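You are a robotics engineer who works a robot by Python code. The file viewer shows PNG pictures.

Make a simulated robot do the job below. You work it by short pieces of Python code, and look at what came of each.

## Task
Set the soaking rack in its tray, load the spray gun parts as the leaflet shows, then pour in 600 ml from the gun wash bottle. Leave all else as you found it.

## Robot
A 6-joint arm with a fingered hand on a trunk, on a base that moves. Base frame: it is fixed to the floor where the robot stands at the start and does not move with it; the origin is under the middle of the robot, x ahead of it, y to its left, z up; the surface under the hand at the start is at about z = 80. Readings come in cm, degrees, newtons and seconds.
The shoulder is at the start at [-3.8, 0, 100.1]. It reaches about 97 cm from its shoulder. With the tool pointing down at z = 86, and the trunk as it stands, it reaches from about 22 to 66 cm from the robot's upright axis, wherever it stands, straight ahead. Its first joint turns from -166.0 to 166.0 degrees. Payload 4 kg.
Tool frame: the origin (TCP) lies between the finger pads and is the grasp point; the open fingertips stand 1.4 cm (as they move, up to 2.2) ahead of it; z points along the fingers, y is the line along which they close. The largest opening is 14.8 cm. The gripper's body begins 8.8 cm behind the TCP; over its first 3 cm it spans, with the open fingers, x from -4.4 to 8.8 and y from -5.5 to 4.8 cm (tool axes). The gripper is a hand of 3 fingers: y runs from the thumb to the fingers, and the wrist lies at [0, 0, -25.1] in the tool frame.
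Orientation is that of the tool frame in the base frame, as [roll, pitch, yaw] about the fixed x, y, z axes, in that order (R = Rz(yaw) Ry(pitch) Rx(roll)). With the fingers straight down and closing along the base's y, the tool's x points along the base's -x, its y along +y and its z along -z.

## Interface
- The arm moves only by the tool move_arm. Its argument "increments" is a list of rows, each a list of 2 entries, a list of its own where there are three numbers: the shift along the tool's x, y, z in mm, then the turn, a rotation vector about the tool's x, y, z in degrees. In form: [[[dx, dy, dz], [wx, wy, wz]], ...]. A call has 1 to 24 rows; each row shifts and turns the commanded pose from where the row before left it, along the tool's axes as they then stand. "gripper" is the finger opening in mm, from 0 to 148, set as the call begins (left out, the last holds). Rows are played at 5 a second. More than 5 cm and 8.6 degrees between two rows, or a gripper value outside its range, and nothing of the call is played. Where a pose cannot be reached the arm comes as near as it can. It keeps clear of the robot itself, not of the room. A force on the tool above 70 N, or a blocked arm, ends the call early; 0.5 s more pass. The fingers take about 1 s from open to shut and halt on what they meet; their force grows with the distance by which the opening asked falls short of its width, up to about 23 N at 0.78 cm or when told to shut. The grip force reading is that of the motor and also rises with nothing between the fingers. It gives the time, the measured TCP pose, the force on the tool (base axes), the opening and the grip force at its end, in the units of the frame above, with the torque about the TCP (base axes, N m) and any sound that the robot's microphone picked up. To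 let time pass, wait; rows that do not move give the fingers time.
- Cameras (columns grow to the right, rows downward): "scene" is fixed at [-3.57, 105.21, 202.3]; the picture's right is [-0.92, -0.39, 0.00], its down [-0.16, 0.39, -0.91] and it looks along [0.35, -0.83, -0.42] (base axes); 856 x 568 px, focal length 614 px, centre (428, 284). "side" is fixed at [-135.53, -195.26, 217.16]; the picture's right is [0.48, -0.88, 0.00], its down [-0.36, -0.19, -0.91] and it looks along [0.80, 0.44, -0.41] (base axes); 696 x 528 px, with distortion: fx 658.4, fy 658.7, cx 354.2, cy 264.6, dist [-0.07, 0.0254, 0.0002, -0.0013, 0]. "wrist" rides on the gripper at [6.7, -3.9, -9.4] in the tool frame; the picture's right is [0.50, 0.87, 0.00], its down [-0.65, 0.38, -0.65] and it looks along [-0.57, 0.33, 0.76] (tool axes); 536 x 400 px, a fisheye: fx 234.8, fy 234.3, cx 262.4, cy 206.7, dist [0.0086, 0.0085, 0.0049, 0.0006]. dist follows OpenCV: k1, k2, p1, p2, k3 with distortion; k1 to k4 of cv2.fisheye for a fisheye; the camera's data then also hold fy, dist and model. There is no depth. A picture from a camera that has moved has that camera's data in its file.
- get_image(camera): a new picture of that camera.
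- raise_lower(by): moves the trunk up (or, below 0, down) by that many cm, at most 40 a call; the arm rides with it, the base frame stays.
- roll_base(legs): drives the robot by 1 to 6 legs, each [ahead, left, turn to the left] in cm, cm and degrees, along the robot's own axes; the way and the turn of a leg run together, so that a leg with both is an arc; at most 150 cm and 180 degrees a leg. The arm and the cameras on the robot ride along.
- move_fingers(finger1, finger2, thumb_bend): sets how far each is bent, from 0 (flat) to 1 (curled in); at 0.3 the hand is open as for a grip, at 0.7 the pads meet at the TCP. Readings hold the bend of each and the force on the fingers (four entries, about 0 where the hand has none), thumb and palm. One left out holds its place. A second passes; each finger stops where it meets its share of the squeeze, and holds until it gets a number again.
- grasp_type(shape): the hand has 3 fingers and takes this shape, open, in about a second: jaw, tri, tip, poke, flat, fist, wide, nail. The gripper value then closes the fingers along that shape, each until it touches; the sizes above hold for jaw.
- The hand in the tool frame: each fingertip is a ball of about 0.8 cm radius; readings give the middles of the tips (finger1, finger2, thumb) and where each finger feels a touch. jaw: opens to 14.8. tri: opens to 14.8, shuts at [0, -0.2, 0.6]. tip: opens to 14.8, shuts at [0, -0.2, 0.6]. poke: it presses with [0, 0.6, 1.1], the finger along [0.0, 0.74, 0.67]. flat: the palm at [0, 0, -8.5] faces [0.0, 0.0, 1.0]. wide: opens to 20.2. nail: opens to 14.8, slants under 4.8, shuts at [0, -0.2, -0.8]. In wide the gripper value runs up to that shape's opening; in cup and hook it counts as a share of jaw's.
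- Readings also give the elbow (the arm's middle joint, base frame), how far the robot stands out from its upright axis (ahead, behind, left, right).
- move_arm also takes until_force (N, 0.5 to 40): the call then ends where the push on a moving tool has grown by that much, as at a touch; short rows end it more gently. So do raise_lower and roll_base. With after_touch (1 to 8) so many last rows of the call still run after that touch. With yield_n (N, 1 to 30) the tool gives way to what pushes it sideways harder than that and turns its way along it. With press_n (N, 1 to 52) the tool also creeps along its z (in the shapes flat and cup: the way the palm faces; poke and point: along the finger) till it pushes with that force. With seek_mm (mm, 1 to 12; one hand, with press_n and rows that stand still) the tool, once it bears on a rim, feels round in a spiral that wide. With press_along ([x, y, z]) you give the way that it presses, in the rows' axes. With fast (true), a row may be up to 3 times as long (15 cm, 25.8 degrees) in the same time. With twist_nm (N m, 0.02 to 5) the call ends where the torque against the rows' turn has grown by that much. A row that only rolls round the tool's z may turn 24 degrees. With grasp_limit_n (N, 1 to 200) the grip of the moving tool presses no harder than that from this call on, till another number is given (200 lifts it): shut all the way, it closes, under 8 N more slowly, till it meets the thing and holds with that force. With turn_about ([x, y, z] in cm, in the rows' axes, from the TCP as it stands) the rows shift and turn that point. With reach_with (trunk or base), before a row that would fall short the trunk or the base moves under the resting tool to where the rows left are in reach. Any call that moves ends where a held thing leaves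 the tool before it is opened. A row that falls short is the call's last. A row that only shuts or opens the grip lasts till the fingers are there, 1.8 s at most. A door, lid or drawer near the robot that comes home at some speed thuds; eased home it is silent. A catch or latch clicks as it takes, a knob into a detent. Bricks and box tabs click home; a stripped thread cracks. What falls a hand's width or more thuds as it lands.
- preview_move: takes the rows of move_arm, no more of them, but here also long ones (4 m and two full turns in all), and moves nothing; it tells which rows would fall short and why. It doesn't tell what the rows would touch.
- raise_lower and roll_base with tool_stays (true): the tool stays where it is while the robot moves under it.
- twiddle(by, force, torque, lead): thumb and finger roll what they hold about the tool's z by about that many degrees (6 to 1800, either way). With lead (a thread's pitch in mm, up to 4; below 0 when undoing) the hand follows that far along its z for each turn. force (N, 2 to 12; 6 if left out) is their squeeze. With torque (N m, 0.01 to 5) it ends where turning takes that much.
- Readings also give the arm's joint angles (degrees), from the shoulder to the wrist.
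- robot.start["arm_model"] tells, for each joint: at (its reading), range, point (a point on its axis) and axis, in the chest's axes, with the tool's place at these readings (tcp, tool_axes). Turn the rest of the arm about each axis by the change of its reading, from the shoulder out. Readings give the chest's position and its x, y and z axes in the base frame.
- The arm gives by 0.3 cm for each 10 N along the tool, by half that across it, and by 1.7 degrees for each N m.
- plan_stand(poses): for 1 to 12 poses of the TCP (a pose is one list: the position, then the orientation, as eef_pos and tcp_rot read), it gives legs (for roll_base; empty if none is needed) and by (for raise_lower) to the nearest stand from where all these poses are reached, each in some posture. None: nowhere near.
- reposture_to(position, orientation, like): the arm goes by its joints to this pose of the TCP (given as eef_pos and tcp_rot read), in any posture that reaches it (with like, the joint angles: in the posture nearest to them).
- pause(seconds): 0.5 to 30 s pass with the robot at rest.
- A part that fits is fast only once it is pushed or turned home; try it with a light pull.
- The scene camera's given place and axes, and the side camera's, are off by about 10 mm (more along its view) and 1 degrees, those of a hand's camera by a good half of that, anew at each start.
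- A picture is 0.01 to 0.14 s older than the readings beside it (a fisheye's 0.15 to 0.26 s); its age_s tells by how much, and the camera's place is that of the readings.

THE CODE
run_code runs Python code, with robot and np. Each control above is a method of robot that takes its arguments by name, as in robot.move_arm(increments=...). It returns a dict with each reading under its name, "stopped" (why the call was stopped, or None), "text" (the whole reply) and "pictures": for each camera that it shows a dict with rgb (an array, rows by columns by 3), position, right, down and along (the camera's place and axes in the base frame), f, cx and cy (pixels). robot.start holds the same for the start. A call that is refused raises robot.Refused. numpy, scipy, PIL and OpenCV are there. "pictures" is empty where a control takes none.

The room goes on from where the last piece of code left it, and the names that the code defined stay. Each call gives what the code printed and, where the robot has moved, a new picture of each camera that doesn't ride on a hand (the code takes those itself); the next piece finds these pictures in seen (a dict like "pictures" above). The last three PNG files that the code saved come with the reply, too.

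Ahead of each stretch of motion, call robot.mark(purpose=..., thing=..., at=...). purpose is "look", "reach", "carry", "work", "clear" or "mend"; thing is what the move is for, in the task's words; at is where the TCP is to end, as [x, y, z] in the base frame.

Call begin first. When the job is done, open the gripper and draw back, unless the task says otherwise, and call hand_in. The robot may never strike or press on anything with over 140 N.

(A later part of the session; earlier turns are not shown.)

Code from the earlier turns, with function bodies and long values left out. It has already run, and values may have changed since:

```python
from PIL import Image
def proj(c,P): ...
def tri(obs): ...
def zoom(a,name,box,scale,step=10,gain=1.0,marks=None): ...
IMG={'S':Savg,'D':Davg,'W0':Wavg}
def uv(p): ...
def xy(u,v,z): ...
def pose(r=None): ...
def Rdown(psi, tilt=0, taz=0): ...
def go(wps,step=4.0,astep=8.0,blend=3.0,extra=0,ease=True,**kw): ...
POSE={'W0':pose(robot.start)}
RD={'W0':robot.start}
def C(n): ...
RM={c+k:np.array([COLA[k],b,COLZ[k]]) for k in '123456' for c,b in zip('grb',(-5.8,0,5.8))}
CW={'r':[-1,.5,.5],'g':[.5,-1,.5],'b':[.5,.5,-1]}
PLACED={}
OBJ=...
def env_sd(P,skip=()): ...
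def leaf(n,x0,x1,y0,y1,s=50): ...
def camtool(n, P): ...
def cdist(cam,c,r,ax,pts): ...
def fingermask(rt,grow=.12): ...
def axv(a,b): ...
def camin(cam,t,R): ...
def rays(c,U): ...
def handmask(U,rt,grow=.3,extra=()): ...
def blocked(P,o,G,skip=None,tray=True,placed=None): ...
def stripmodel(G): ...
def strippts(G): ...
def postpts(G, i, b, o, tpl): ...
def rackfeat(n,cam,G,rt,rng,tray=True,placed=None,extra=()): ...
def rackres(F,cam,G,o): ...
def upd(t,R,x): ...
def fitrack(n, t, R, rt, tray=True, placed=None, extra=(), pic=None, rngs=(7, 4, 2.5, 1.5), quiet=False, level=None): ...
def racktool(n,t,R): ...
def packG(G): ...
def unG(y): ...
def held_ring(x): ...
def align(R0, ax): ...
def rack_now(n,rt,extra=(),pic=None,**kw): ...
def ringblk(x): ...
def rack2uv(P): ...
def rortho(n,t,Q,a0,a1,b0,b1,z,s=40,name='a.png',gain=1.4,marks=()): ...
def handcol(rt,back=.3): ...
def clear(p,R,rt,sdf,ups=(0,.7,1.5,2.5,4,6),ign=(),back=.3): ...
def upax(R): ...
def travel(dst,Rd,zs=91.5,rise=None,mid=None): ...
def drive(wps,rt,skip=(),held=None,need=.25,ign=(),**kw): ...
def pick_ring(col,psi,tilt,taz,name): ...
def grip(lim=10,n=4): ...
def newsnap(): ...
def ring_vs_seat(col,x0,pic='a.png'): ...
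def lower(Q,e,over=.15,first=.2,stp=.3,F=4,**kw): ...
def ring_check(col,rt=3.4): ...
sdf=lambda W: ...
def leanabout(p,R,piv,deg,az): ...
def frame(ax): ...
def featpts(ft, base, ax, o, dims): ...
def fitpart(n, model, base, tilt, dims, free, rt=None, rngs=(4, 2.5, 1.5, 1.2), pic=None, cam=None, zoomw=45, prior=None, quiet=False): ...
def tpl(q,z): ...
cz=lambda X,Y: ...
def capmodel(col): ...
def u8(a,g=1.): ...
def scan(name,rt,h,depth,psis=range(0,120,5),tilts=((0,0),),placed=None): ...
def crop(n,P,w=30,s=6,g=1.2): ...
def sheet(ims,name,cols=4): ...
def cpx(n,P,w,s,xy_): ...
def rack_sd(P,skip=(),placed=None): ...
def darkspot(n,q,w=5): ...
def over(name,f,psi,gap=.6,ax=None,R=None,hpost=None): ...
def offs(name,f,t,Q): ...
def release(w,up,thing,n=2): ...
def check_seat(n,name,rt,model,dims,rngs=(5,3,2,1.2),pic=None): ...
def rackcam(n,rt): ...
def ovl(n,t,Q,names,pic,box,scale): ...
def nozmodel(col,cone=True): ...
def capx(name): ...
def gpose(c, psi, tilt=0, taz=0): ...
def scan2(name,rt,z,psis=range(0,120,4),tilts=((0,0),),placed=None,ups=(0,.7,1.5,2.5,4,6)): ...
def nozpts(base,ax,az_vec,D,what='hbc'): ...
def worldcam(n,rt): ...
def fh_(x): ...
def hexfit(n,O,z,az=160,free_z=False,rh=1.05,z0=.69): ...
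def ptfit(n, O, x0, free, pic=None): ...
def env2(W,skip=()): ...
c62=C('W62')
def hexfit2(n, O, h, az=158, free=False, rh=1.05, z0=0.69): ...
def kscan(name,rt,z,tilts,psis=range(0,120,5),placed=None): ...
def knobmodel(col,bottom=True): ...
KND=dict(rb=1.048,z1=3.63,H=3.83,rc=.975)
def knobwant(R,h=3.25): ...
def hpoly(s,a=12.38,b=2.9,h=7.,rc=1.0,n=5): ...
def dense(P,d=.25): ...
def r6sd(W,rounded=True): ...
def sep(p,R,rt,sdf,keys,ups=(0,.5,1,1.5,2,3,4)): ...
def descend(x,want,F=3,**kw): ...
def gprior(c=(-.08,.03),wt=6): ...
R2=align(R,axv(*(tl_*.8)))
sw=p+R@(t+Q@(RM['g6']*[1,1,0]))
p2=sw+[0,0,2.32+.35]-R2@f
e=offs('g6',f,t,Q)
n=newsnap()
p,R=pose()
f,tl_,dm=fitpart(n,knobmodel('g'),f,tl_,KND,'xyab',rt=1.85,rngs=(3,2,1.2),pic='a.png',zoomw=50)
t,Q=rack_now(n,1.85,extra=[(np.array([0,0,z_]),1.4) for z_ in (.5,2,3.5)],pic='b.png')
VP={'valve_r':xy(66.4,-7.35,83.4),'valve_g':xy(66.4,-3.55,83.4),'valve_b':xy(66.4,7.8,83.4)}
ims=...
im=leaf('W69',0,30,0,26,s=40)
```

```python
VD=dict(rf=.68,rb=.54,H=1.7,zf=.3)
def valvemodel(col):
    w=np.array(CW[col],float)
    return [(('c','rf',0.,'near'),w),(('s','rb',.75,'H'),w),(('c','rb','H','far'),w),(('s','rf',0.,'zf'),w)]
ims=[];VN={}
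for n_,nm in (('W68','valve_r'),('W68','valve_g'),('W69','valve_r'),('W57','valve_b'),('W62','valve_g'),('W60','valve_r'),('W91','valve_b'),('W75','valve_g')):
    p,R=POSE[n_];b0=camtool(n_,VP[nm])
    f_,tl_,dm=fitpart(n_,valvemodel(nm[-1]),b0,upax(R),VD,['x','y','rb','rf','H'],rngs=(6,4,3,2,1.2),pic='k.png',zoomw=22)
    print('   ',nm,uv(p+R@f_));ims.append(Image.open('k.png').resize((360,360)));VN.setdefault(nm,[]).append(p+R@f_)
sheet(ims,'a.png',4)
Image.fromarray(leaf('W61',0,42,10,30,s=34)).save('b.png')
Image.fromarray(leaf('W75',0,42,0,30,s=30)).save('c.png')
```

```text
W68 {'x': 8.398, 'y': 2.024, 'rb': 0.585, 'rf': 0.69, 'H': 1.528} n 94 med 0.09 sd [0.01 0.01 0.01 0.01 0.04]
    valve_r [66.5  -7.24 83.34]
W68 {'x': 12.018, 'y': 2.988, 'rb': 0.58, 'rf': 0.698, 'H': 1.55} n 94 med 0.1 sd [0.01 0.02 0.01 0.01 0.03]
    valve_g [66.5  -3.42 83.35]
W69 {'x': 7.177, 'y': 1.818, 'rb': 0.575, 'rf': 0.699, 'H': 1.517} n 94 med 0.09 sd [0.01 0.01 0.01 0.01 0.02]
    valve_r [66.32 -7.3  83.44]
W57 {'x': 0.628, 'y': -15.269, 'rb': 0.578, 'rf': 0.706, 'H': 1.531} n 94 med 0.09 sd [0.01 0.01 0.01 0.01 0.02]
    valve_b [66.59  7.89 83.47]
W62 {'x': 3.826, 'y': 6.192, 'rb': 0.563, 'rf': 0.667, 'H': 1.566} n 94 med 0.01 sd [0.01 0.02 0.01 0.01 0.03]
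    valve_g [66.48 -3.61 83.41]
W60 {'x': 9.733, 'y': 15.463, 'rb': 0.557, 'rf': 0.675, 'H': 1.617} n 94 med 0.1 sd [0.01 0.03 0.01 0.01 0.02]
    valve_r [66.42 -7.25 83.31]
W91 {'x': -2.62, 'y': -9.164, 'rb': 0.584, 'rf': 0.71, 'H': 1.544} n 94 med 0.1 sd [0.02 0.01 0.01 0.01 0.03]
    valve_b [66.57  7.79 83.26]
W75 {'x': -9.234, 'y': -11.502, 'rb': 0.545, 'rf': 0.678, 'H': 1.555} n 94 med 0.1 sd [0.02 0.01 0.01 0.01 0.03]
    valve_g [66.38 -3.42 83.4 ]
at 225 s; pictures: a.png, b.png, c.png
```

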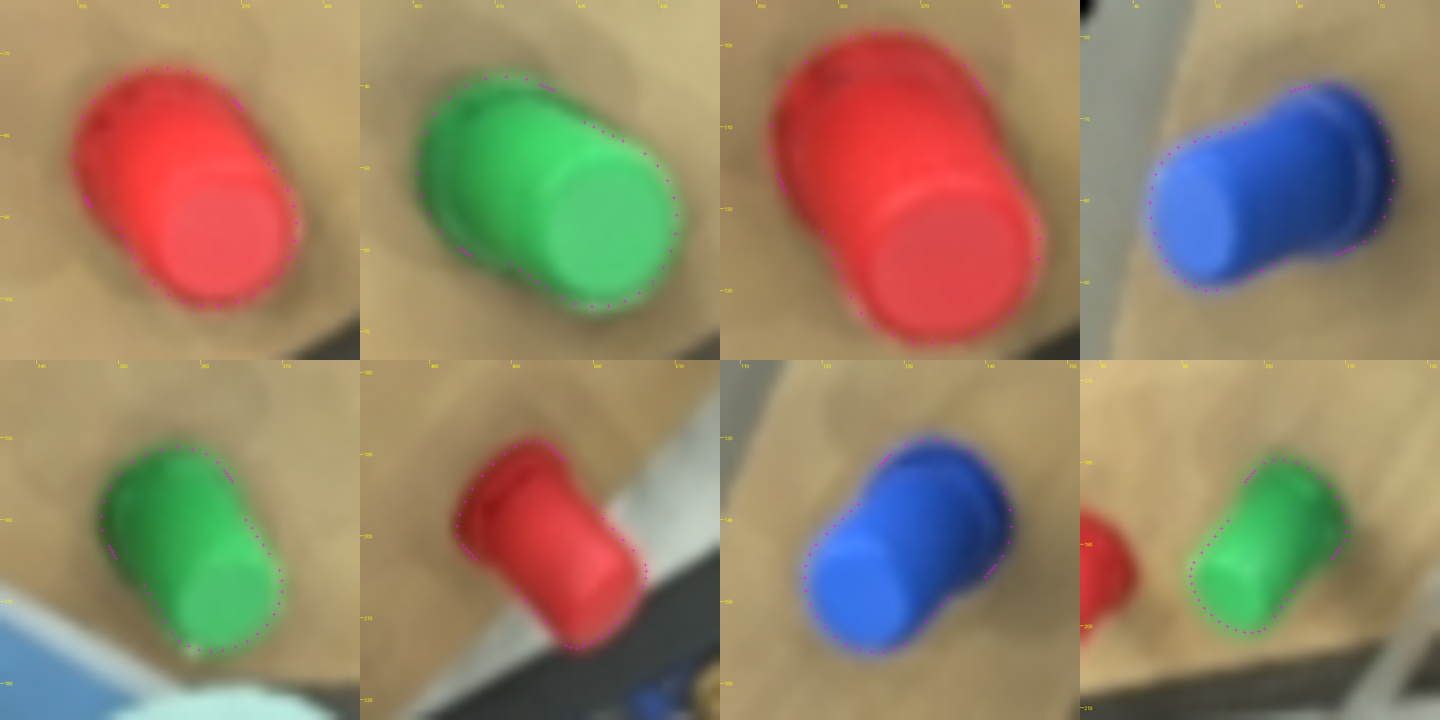

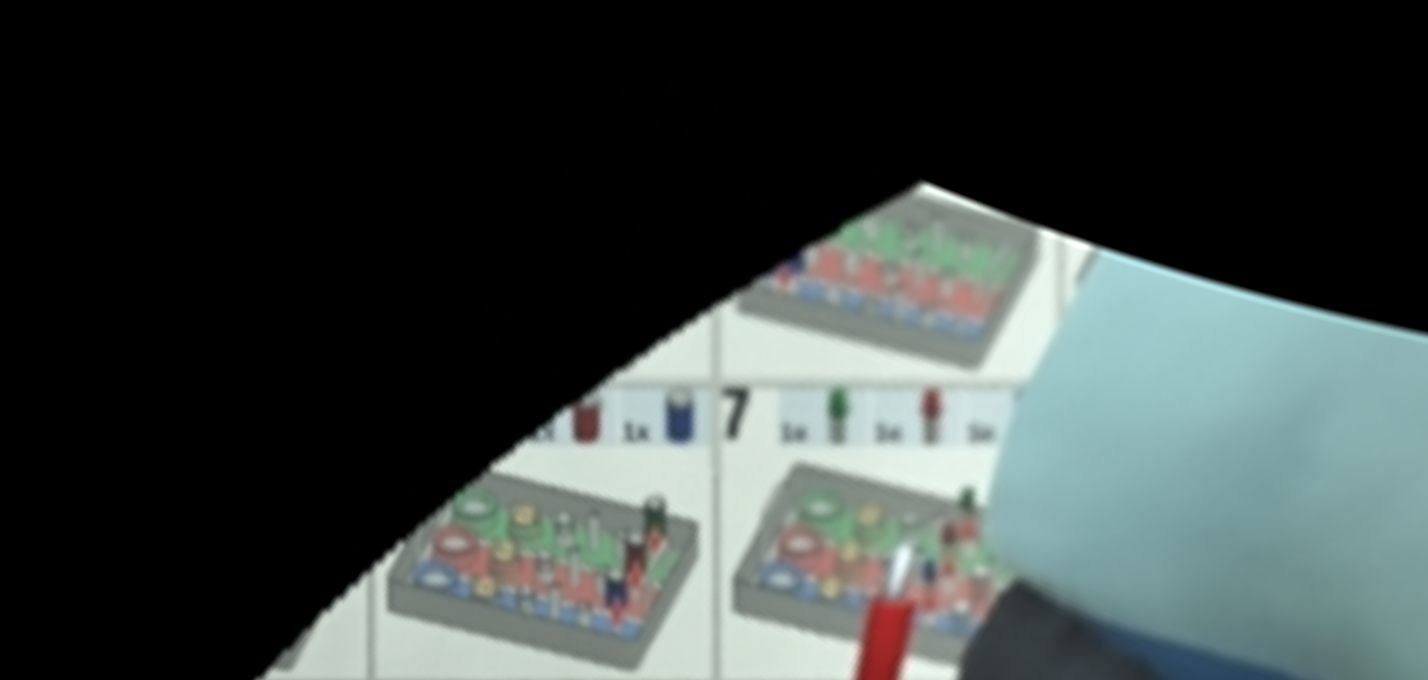

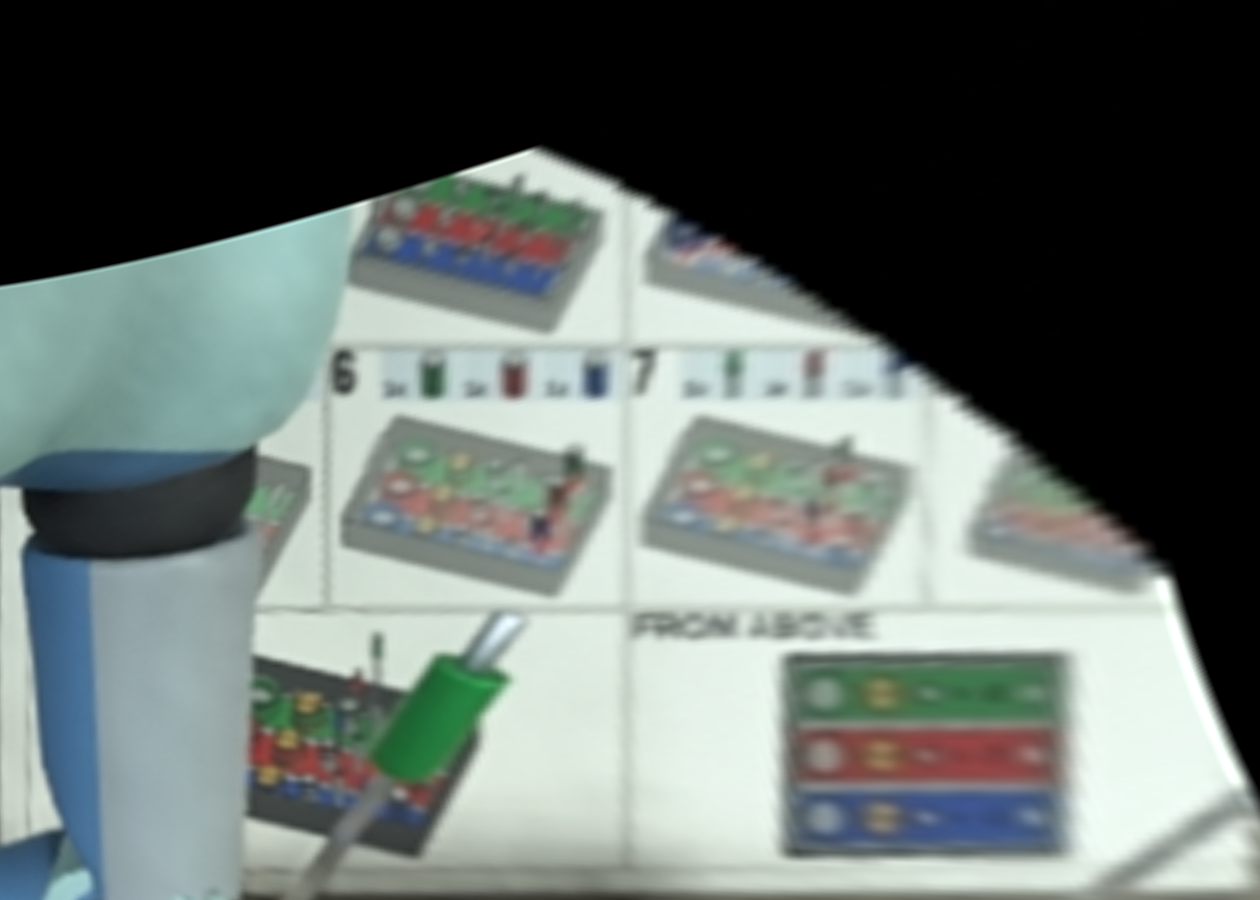

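```python
VD=dict(rf=.695,rb=.578,H=1.54,zf=.3)
VP={'valve_r':xy(66.42,-7.27,83.4),'valve_g':xy(66.45,-3.48,83.4),'valve_b':xy(66.55,7.82,83.4)}
for k_ in VP: OBJ[k_]=(VP[k_][:2],.6,85.05)
zoom(IMG['W62'],'a.png',(385,145,525,280),7,step=10)
zoom(IMG['W75'],'b.png',(55,160,185,295),7,step=10)
ims=[]
for n_ in ('W56','W57','W91','W74','W85','W67','W63','W92'):
    P=[xy(66.4,4.1,93)];q=proj(C(n_),np.array(P))[0];print(n_,q.round())
    if 0<q[0]<536 and 0<q[1]<400:
        q=q.round().astype(int);zoom(IMG[n_],'k.png',(q[0]-30,q[1]-30,q[0]+30,q[1]+30),6,step=10);ims.append(Image.open('k.png').copy())
sheet(ims,'c.png',4)
vv=(.7,4.8)
for name,pl in (('r5',{}),('g5',{'r5':vv}),('b5',{'r5':vv})):
    o=scan2(name,1.75,4.4,psis=range(0,120,3),placed={**PLACED,**pl});print(name,sorted(o)[::-1][:4])
```

```text
W56 [303. 328.]
W57 [-60. 200.]
W91 [ 52. 266.]
W74 [467. 317.]
W85 [450. 332.]
W67 [444. 333.]
W63 [535. 280.]
W92 [ 23. 318.]
r5 [((0.05, 'r6', '2back'), 99, 0, 0), ((0.03, 'r6', '2back'), 42, 0, 0), ((0.0, 'r4', 't0'), 39, 0, 0), ((-0.02, 'r4', '10'), 102, 0, 0)]
g5 [((0.05, 'g6', '2back'), 99, 0, 0), ((0.03, 'g6', '2back'), 42, 0, 0), ((0.0, 'g4', 't0'), 39, 0, 0), ((-0.02, 'g4', '10'), 102, 0, 0)]
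b5 [((0.07, 'b6', '2back'), 99, 0, 0), ((0.05, 'b6', '2back'), 42, 0, 0), ((0.0, 'b4', 't0'), 39, 0, 0), ((-0.02, 'b4', '10'), 102, 0, 0)]
at 225 s; pictures: b.png, k.png, c.png
```

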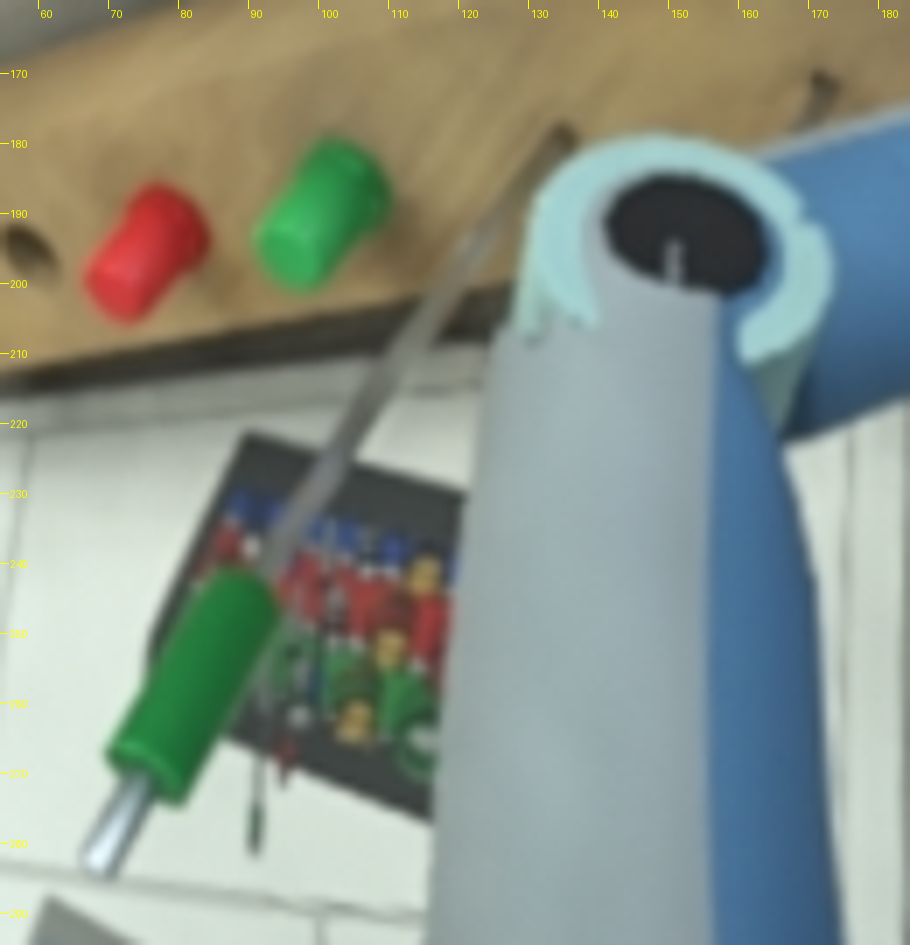

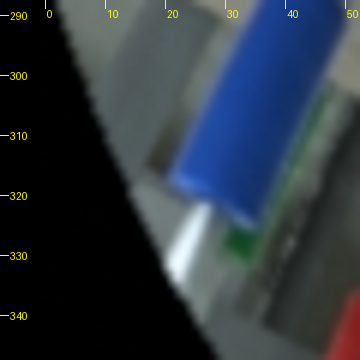

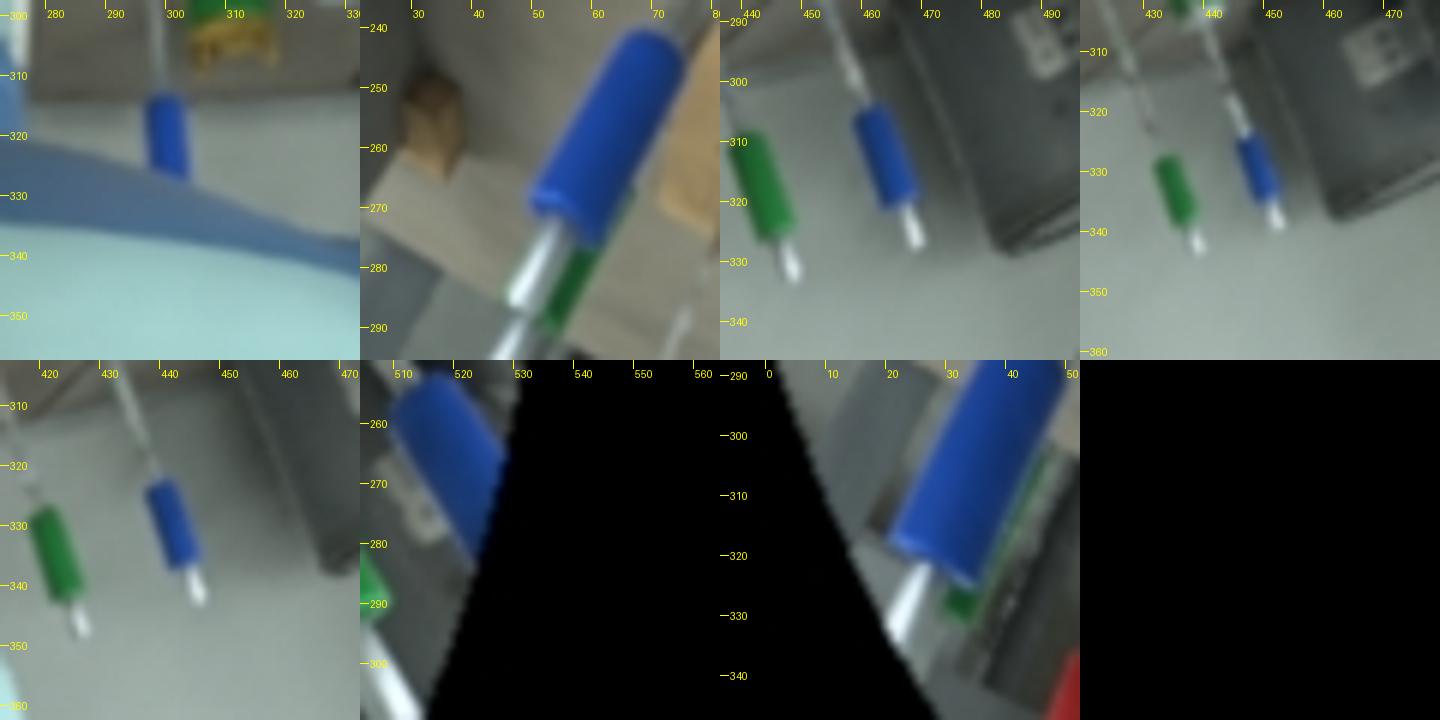

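```python
zoom(IMG['W62'],'a.png',(430,205,525,280),11,step=10)
c74=worldcam('W74',2.);c91=C('W91');c75=C('W75')
for nm,obs in (('g top',[(c75,(68.7,283.7)),(c62,(476,264.5)),(c74,(449.2,333))]),('g sleeve top',[(c75,(75.3,270)),(c62,(467.5,251)),(c74,(446.5,325.3))]),('g sleeve bot',[(c75,(90,245)),(c62,(449.5,225)),(c74,(441,310))]),('g base',[(c75,(134.7,179)),(c62,(398,160))]),
               ('b top',[(c91,(47.5,286)),(c74,(469.5,327.5)),(c62,(507,261))]),('b sleeve top',[(c91,(55,272.5)),(c74,(466.7,320)),(c62,(499,248))]),('b sleeve bot',[(c91,(70.3,245)),(c74,(461.2,305.3)),(c62,(483,226))]),('b base',[(c75,(172.3,172)),(c62,(433,163))])):
    P,e=tri([(c,np.array(q,float)) for c,q in obs]);print(nm,uv(P),np.abs(e).max())
```

```text
g top [66.21  0.41 94.02] 1.4
g sleeve top [66.2   0.38 93.05] 1.2
g sleeve bot [66.25  0.35 90.98] 1.6
g base [66.41  0.28 83.33] 1.5
b top [66.65  4.05 94.07] 2.2
b sleeve top [66.6   3.97 93.07] 3.1
b sleeve bot [66.58  3.97 91.02] 2.3
b base [66.41  4.11 83.43] 1.0
at 225 s; pictures: a.png
```

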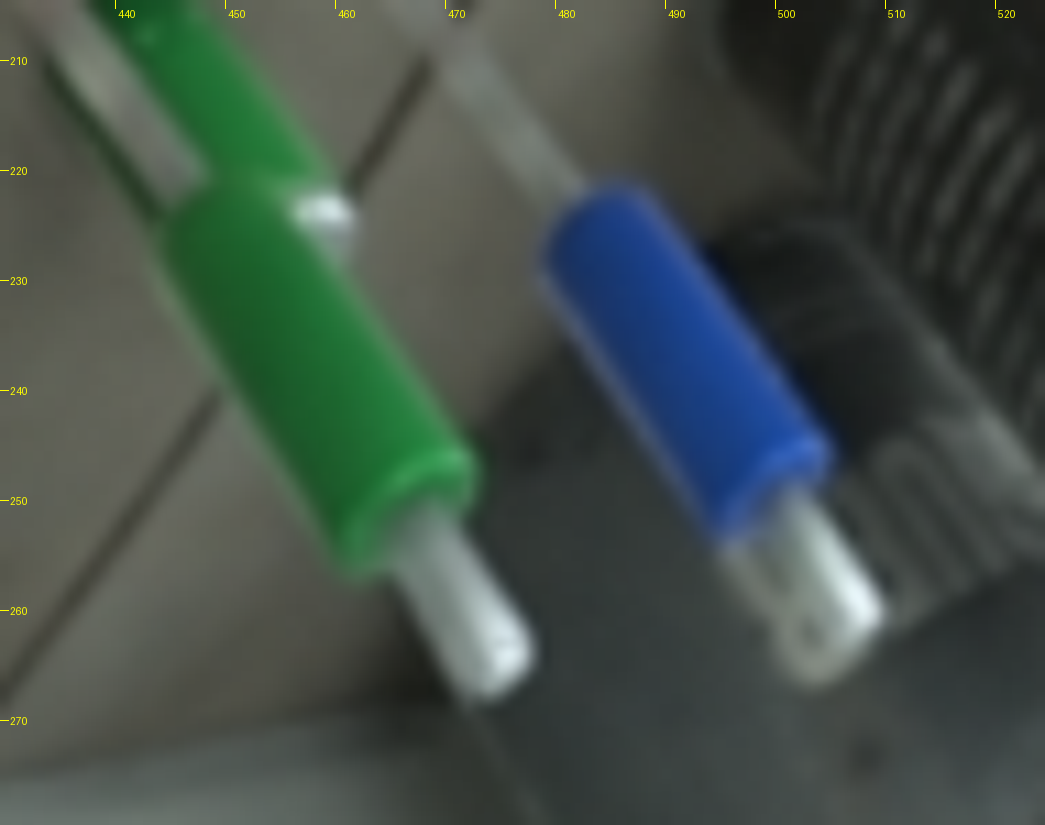

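```python
OBJ['needle_g']=(xy(66.27,.36,0)[:2],.45,93.1);OBJ['tail_g']=(xy(66.2,.4,0)[:2],.17,94.1)
OBJ['needle_b']=(xy(66.55,4.03,0)[:2],.45,93.1);OBJ['tail_b']=(xy(66.62,4.05,0)[:2],.17,94.1)
r=release(24,4.5,'green fluid knob')
n1=newsnap();p,R=pose()
Rg=Rdown(162);gp=VP['valve_r']+[0,0,1.75];hov=gp+[0,0,2.7]
print(clear(gp,Rg,2.1,lambda W:env_sd(W,('valve_r',)),ign=('block',)))
w=[(p+[1.0,1.5,1.3],Rdown(106,2,70)),(xy(58,-10,90.3),Rdown(150)),(xy(65,-7.6,89.4),Rg),(hov,Rg)]
robot.mark(purpose='reach',thing='red air valve',at=gp.round(1).tolist())
r=drive(w,2.2,extra=3,gripper=20,need=.4,blend=3)
n=newsnap();p,R=pose();print(n)
Image.fromarray(u8(IMG[n1])).resize((1072,800),Image.BICUBIC).save('b.png')
b0=camtool(n,VP['valve_r']);f,tl_,dm=fitpart(n,valvemodel('r'),b0,upax(R),VD,'xyz',rt=2.05,rngs=(7,5,3,2,1.2),pic='a.png',zoomw=35)
print(b0,f,p+R@f)
f,tl_,dm=fitpart(n,valvemodel('r'),b0,upax(R),VD,'xy',rt=2.05,rngs=(7,5,3,2,1.2));print(f)
```

```text
t 227.2 pos [ 36.98 -45.56  89.25] uv [ 50.33 -30.16] psi 99.8 zax [-0.014, -0.049, -0.999] F [-0.4, -0.4, -0.6] T [0.04, 0.01, 0.01] w 2.42 gf 0.1 ff [0.1, 0.0, 0.0, 0.0, 0.0, 0.0] q [53.8, 11.1, 0.0, 113.8, 9.1, 47.0, -39.3] STOP: None
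   > joints allow a turn about the tool's z of: [210.0, -130.0]
   > stops so far: 1
(0.54, 'valve_g', '10')
clearance (1.42, 'valve_r', '1tip', 9) rows 10
t 229.9 pos [ 59.95 -29.48  87.68] uv [66.42 -7.2 ] psi 162.0 zax [-0.005, -0.005, -1.0] F [-0.7, -0.5, -1.0] T [0.0, 0.0, -0.01] w 1.98 gf 0.1 ff [0.0, 0.1, 0.1, 0.0, 0.0, 0.0] q [21.5, 21.8, 0.0, 92.9, 4.6, 55.1, -65.8] STOP: None
   > mean force: [0.16, -0.07, 0.1]
   > joints allow a turn about the tool's z of: [230.0, -100.0]
   > stops so far: 1
W97
W97 {'x': -0.156, 'y': -0.078, 'z': 4.332} n 94 med 0.1 sd [0.04 0.02 0.08]
[-0.15 -0.03  4.28] [-0.16 -0.08  4.33] [ 59.97 -29.67  83.35]
W97 {'x': -0.13, 'y': -0.092} n 94 med 0.1 sd [0.01 0.01]
[-0.13 -0.09  4.28]
at 230 s; pictures: scene, side, b.png, a.png
```

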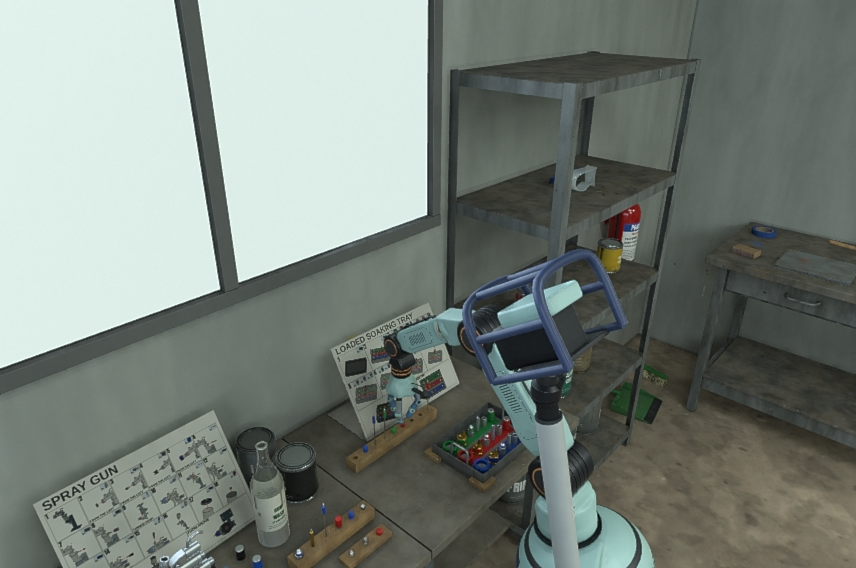

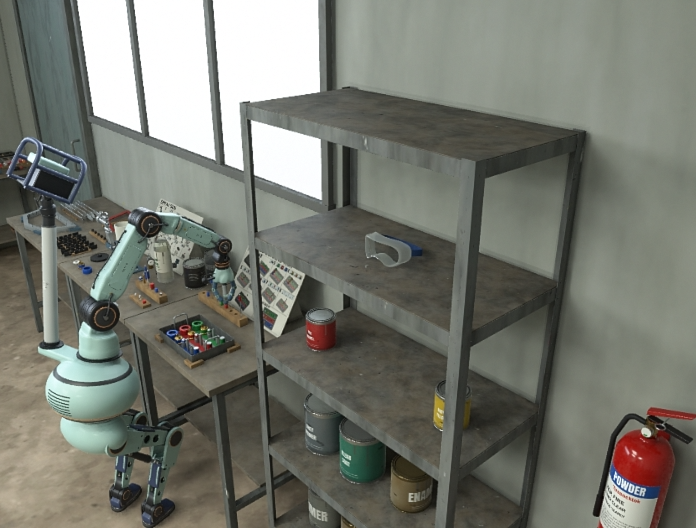

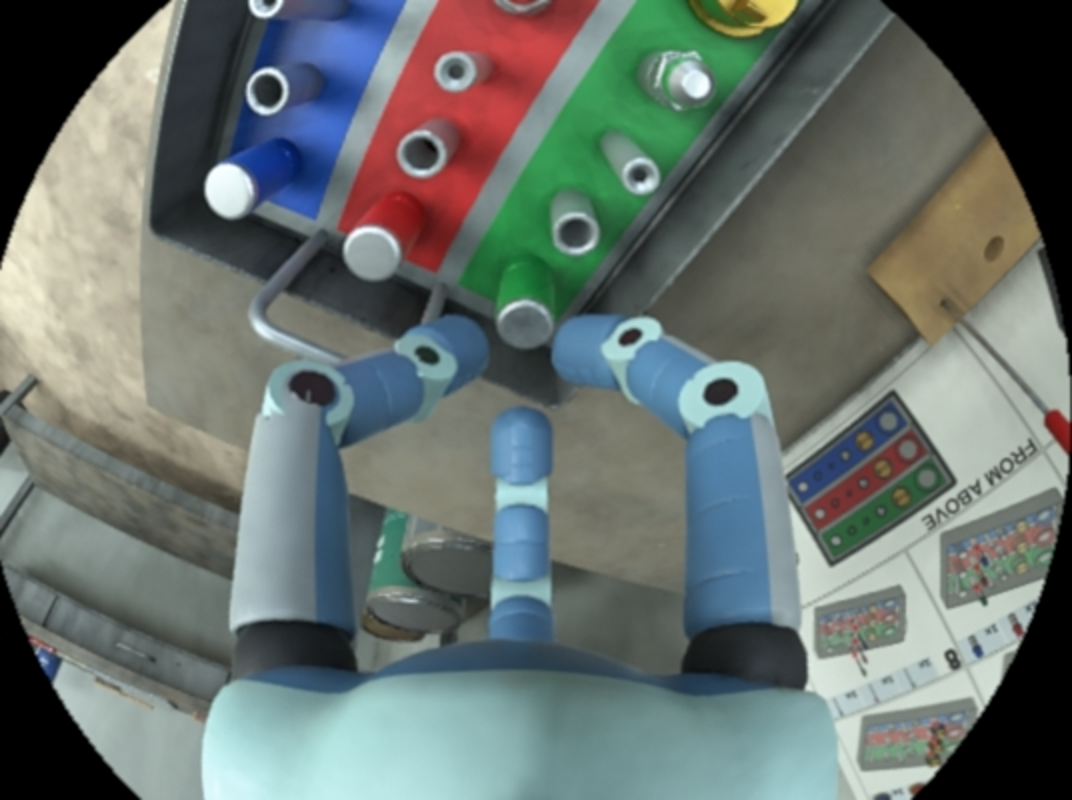

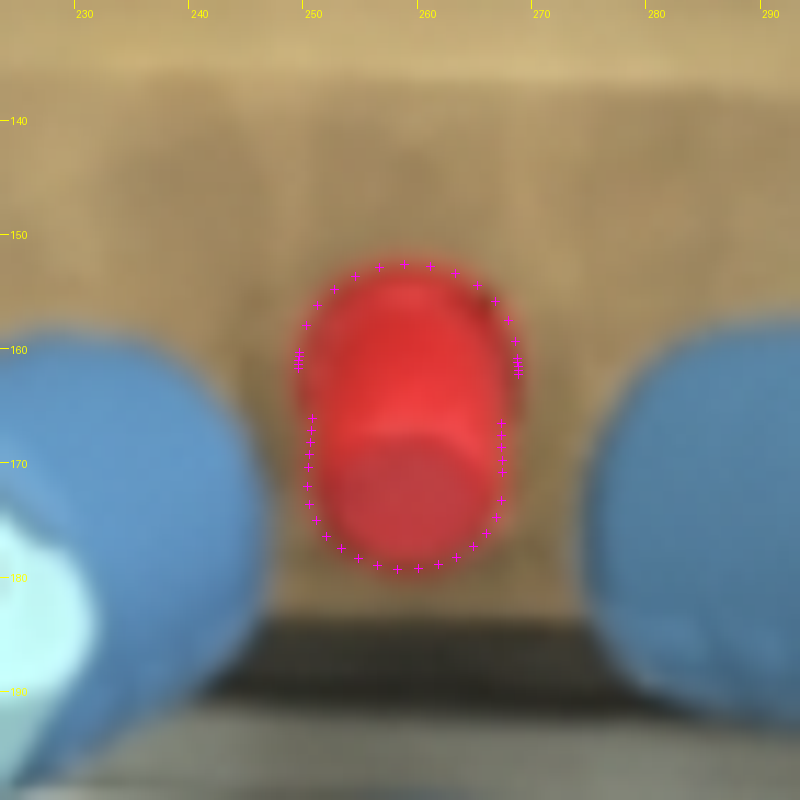

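```python
r=descend(np.array([-.145,-.085,4.3]),np.array([-.03,0,1.78]),F=2.5)
r=grip(8.5)
n=newsnap();p,R=pose()
f,tl_,dm=fitpart(n,valvemodel('r'),np.array([0,0,1.7]),upax(R),VD,'xy',rt=1.4,rngs=(5,3,2,1.2),pic='a.png',zoomw=35)
print(upax(R),p+R@f)
```

```text
t 231.3 pos [ 59.95 -29.54  85.09] uv [66.44 -7.25] psi 162.0 zax [-0.005, -0.005, -1.0] F [0.1, -0.4, -1.0] T [-0.01, -0.01, -0.02] w 1.98 gf 0.2 ff [0.0, 0.1, 0.1, 0.0, 0.0, 0.0] q [21.4, 23.8, 0.0, 94.0, 4.7, 51.9, -66.0] STOP: None
   > joints allow a turn about the tool's z of: [240.0, -100.0]
   > stops so far: 1
t 232.7 pos [ 59.93 -29.54  85.1 ] uv [66.42 -7.26] psi 161.7 zax [-0.004, -0.006, -1.0] F [-0.8, -0.3, -0.1] T [-0.04, 0.0, 0.05] w 0.74 gf 5.7 ff [4.8, 5.1, 0.0, 0.0, 5.6, 0.1] q [21.4, 23.8, 0.0, 94.0, 4.7, 51.9, -66.0] STOP: None
   > mean force: [0.1, -0.37, 0.34]
   > touch: [[0.46, 0.42, 0.65], [-0.62, 0.31, 0.59], [0.01, -0.48, 0.65]]
   > joints allow a turn about the tool's z of: [240.0, -100.0]
   > stops so far: 1
[[1.01, 0.56, 0.45], [-1.09, 0.58, 0.62], [0.05, -1.03, 0.58]]
W98 {'x': 0.0, 'y': -0.063} n 7 med 0.02 sd [0.03 0.06]
[-0.1 -0.4] [ 59.88 -29.59  83.4 ]
at 233 s; pictures: scene, side, a.png
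```

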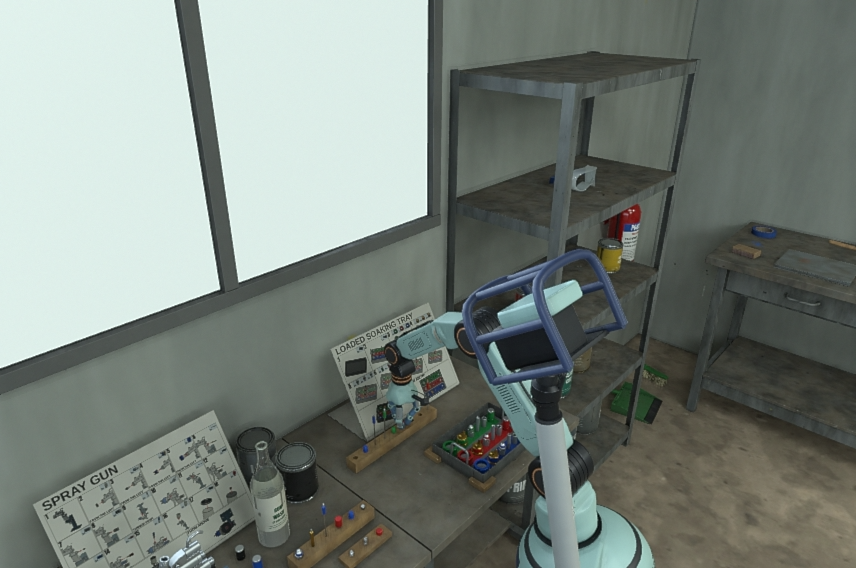

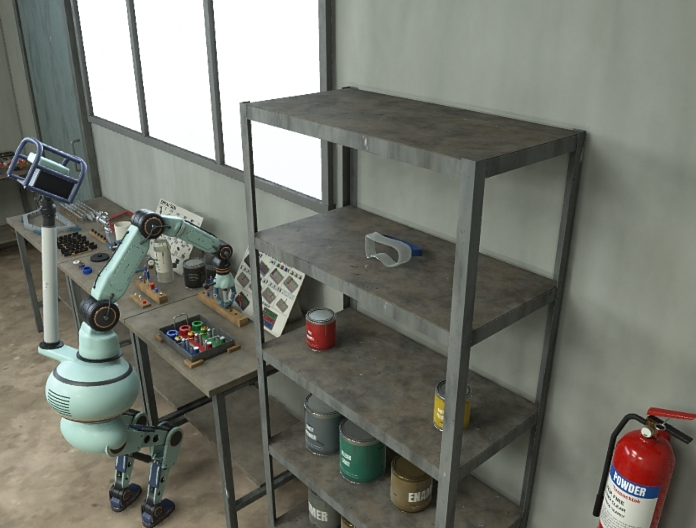

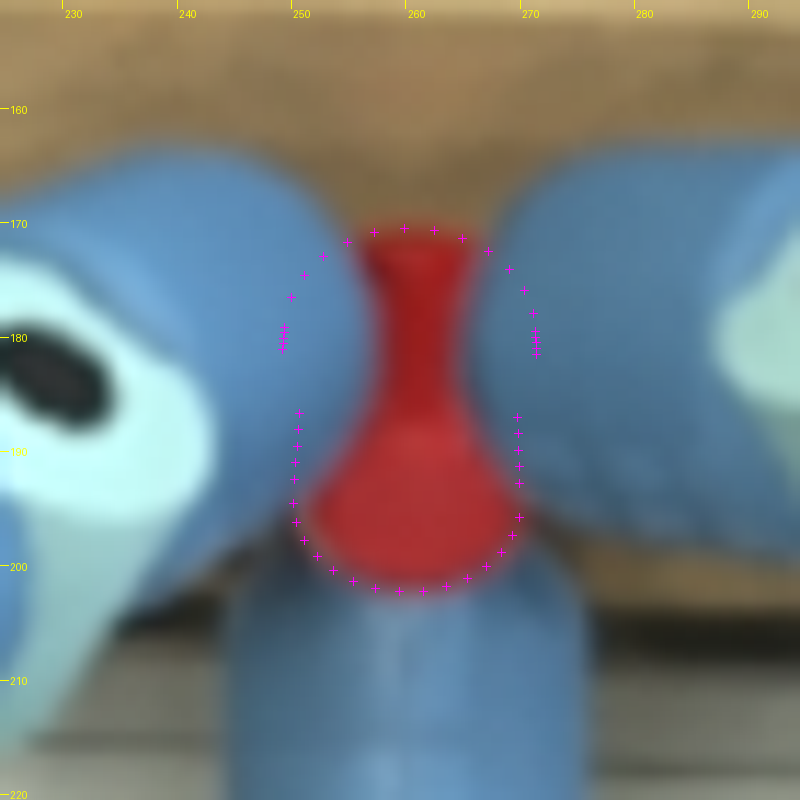

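```python
fh=np.array([0,-.05,1.7]);del OBJ['valve_r']
dst,Rd=over('r5',fh,161,gap=3.45);p,R=pose()
HV=[([0,0,2.0],.7),([0,0,3.3],.5),([0,0,4.3],.5)]
robot.mark(purpose='carry',thing='red air valve',at=(dst-[0,0,3.4]).round(1).tolist())
w=[(p+[0,0,4.2],R),(p+[-3.5,-.3,6.3],R),(dst*[1,1,0]+[1.5,.6,91.4],Rd),(dst,Rd)]
r=drive(w,1.4,skip=('r5',),held=HV,extra=3,step=3.3,blend=1.3,ign=('block',),need=.25)
n=newsnap();p,R=pose()
zoom(IMG[n],'a.png',(225,125,300,210),10,step=5)
t,Q=rack_now(n,1.4,extra=[(np.array([0,0,z_]),.9) for z_ in (1,2.5,4)],pic='b.png')
print(offs('r5',fh,t,Q))
```

```text
clearance (0.91, 'valve_g', '1back', 0) rows 12
t 235.8 pos [ 32.98 -40.15  89.16] uv [ 44.72 -26.45] psi 161.3 zax [0.003, 0.002, -1.0] F [-0.1, -0.6, -0.2] T [0.01, 0.02, 0.01] w 0.75 gf 6.0 ff [4.8, 5.3, 0.0, 0.0, 5.9, 0.1] q [55.8, 4.0, 0.0, 124.9, 13.4, 45.4, -106.3] STOP: None
   > mean force: [-0.25, -0.14, -0.01]
   > touch: [[0.47, 0.34, 0.56], [-0.55, 0.31, 0.61], [0.07, -0.54, 0.55]]
   > joints allow a turn about the tool's z of: [280.0, -60.0]
   > stops so far: 1
W99 rack fit: n 278 posts 66 med 0.1 sd [0.01 0.01 0.04 0.16 0.22 0.07]
rack at [ 34.98 -34.08  80.95] [ 44.53 -20.06] yaw 70.22 slope a -0.10 b 0.23
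[ 0.03 -0.12  6.5 ]
at 236 s; pictures: scene, side, a.png, b.png
```

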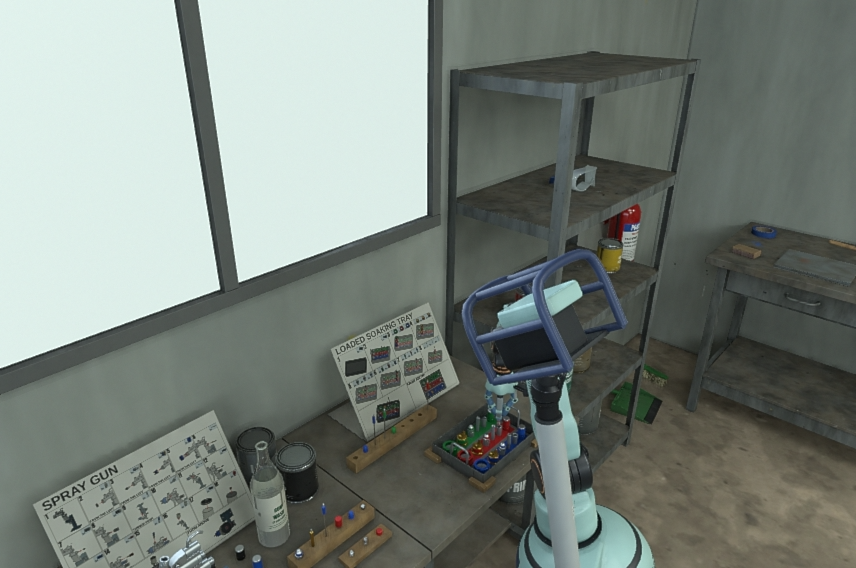

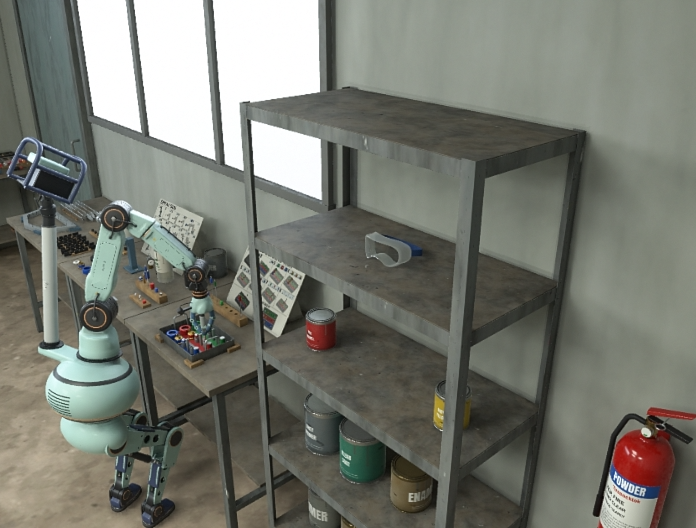

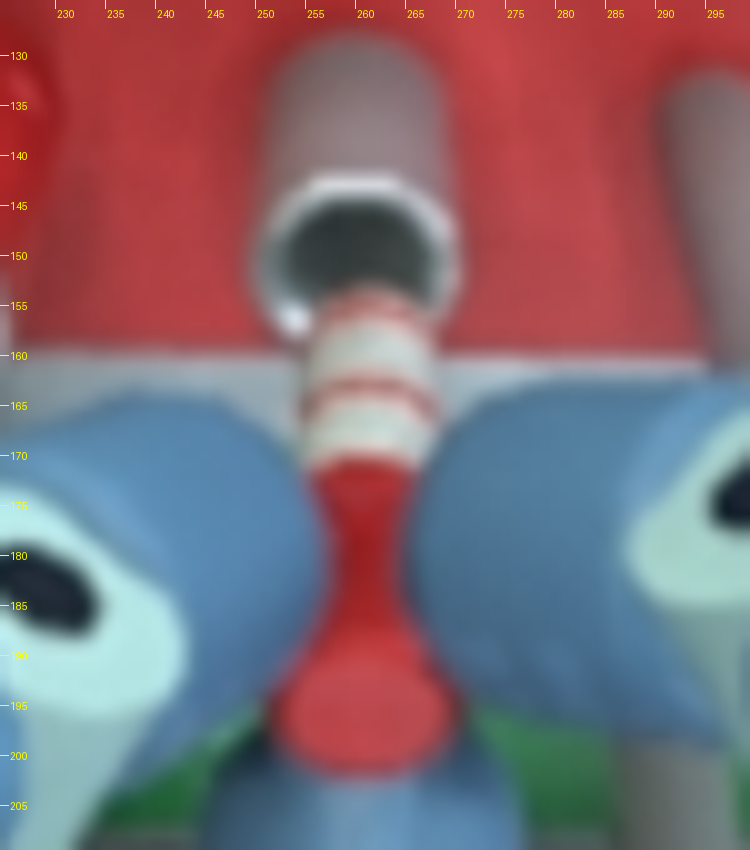

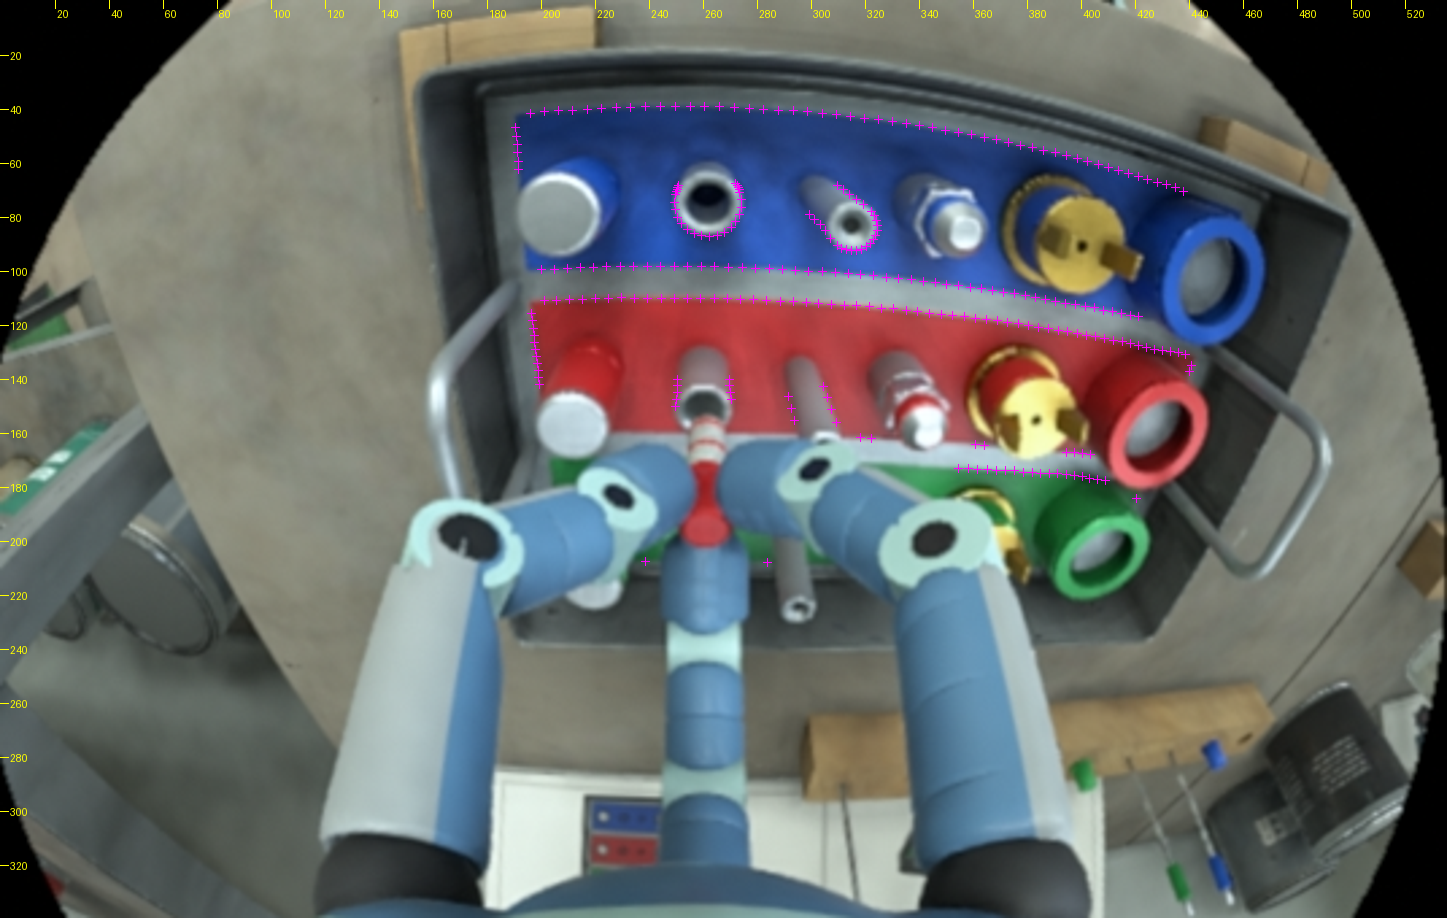

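```python
def vfit(n,fl,top,tip,z=1.7,L=None,ua=(0,0)):
    O=[(fl,.695,0),(top,-.578,1.54),(tip,.44,'L')]
    if L is None:
        V=ptfit(n,O[:2],dict(x=.01,y=.01,z=z,a=ua[0],b=ua[1]),['x','y']);V=ptfit(n,O,dict(V,L=-2.5),['L'])
        L=V['L']
    V=ptfit(n,O,dict(x=.3,y=.3,z=z,a=1,b=1,L=L),['x','y','a','b'])
    b_=np.array([V['x'],V['y'],V['z']]);ax=axv(V['a'],V['b']);return b_,ax,b_+ax*L,L
b_,ax,tip,VL=vfit(n,(260.6,170.2),(260.7,202.1),(261.4,153),ua=(-.1,-.4))
e=offs('r5',tip,t,Q);print(offs('r5',b_,t,Q),e,np.degrees(Q.T@ax)[:2])
```

```text
W99 {'x': 0.03, 'y': -0.05} [ 0.3  0.1 -0.3 -0.1]
W99 {'L': -2.79} [ 0.3  0.1 -0.3 -0.1 -0.2 -0. ]
W99 {'x': 0.03, 'y': -0.05, 'a': -0.06, 'b': -0.28} [ 0.4  0.1 -0.1 -0.  -0.2 -0. ]
[ 0.05 -0.1   6.5 ] [ 0.08 -0.12  3.71] [-0.55  0.42]
at 236 s; pictures: none, as the robot has not moved
```

```python
r=lower(Q,np.array([.075,-.115,6.5-3.15]),over=.25,first=.3,stp=.36,F=3)
n=newsnap();p,R=pose()
zoom(IMG[n],'a.png',(225,125,300,210),10,step=5)
t,Q=rack_now(n,1.4,extra=[(np.array([0,0,z_]),.9) for z_ in (1,2.5,4)])
print(offs('r5',b_,t,Q))
PLACED['r5']=(.62,4.8)
Rg=Rdown(190,7,250);gp=VP['valve_g']+[0,0,1.2]-Rg@[0,0,.6]
print(gp,clear(gp,Rg,2.05,lambda W:env_sd(W,('valve_g',)),ups=(0,.5,1,2,3),ign=('block',)))
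```

```text
t 238.9 pos [ 32.96 -40.35  85.72] uv [ 44.77 -26.64] psi 161.3 zax [0.003, 0.002, -1.0] F [-1.1, 1.4, 0.6] T [0.0, -0.01, 0.01] w 0.82 gf 7.2 ff [6.7, 6.9, 0.1, 0.0, 7.2, 0.0] q [55.3, 7.8, 0.0, 126.9, 14.8, 39.8, -107.8] STOP: stopped in row 12: the force on the tool changed by as much as was asked; the commanded pose now lies on the row's line, as far along as the tool got
   > touch: [[0.51, 0.3, 0.59], [-0.53, 0.32, 0.52], [-0.05, -0.48, 0.57]]
   > joints allow a turn about the tool's z of: [280.0, -60.0]
   > stops so far: 1
   > stopped in row 12: the force on the tool changed by as much as was asked; the commanded pose now lies on the row's line, as far along as the tool got
went down 3.44 of 3.35
W100 rack fit: n 231 posts 46 med 0.1 sd [0.01 0.01 0.03 0.14 0.18 0.07]
rack at [ 35.16 -34.19  80.89] [ 44.73 -20.1 ] yaw 70.22 slope a 0.05 b 0.19
[-0.09  0.04  3.14]
[ 61.23 -26.07  85.2 ] (0.58, 'tail_g', 'palm')
at 239 s; pictures: scene, side, a.png
```

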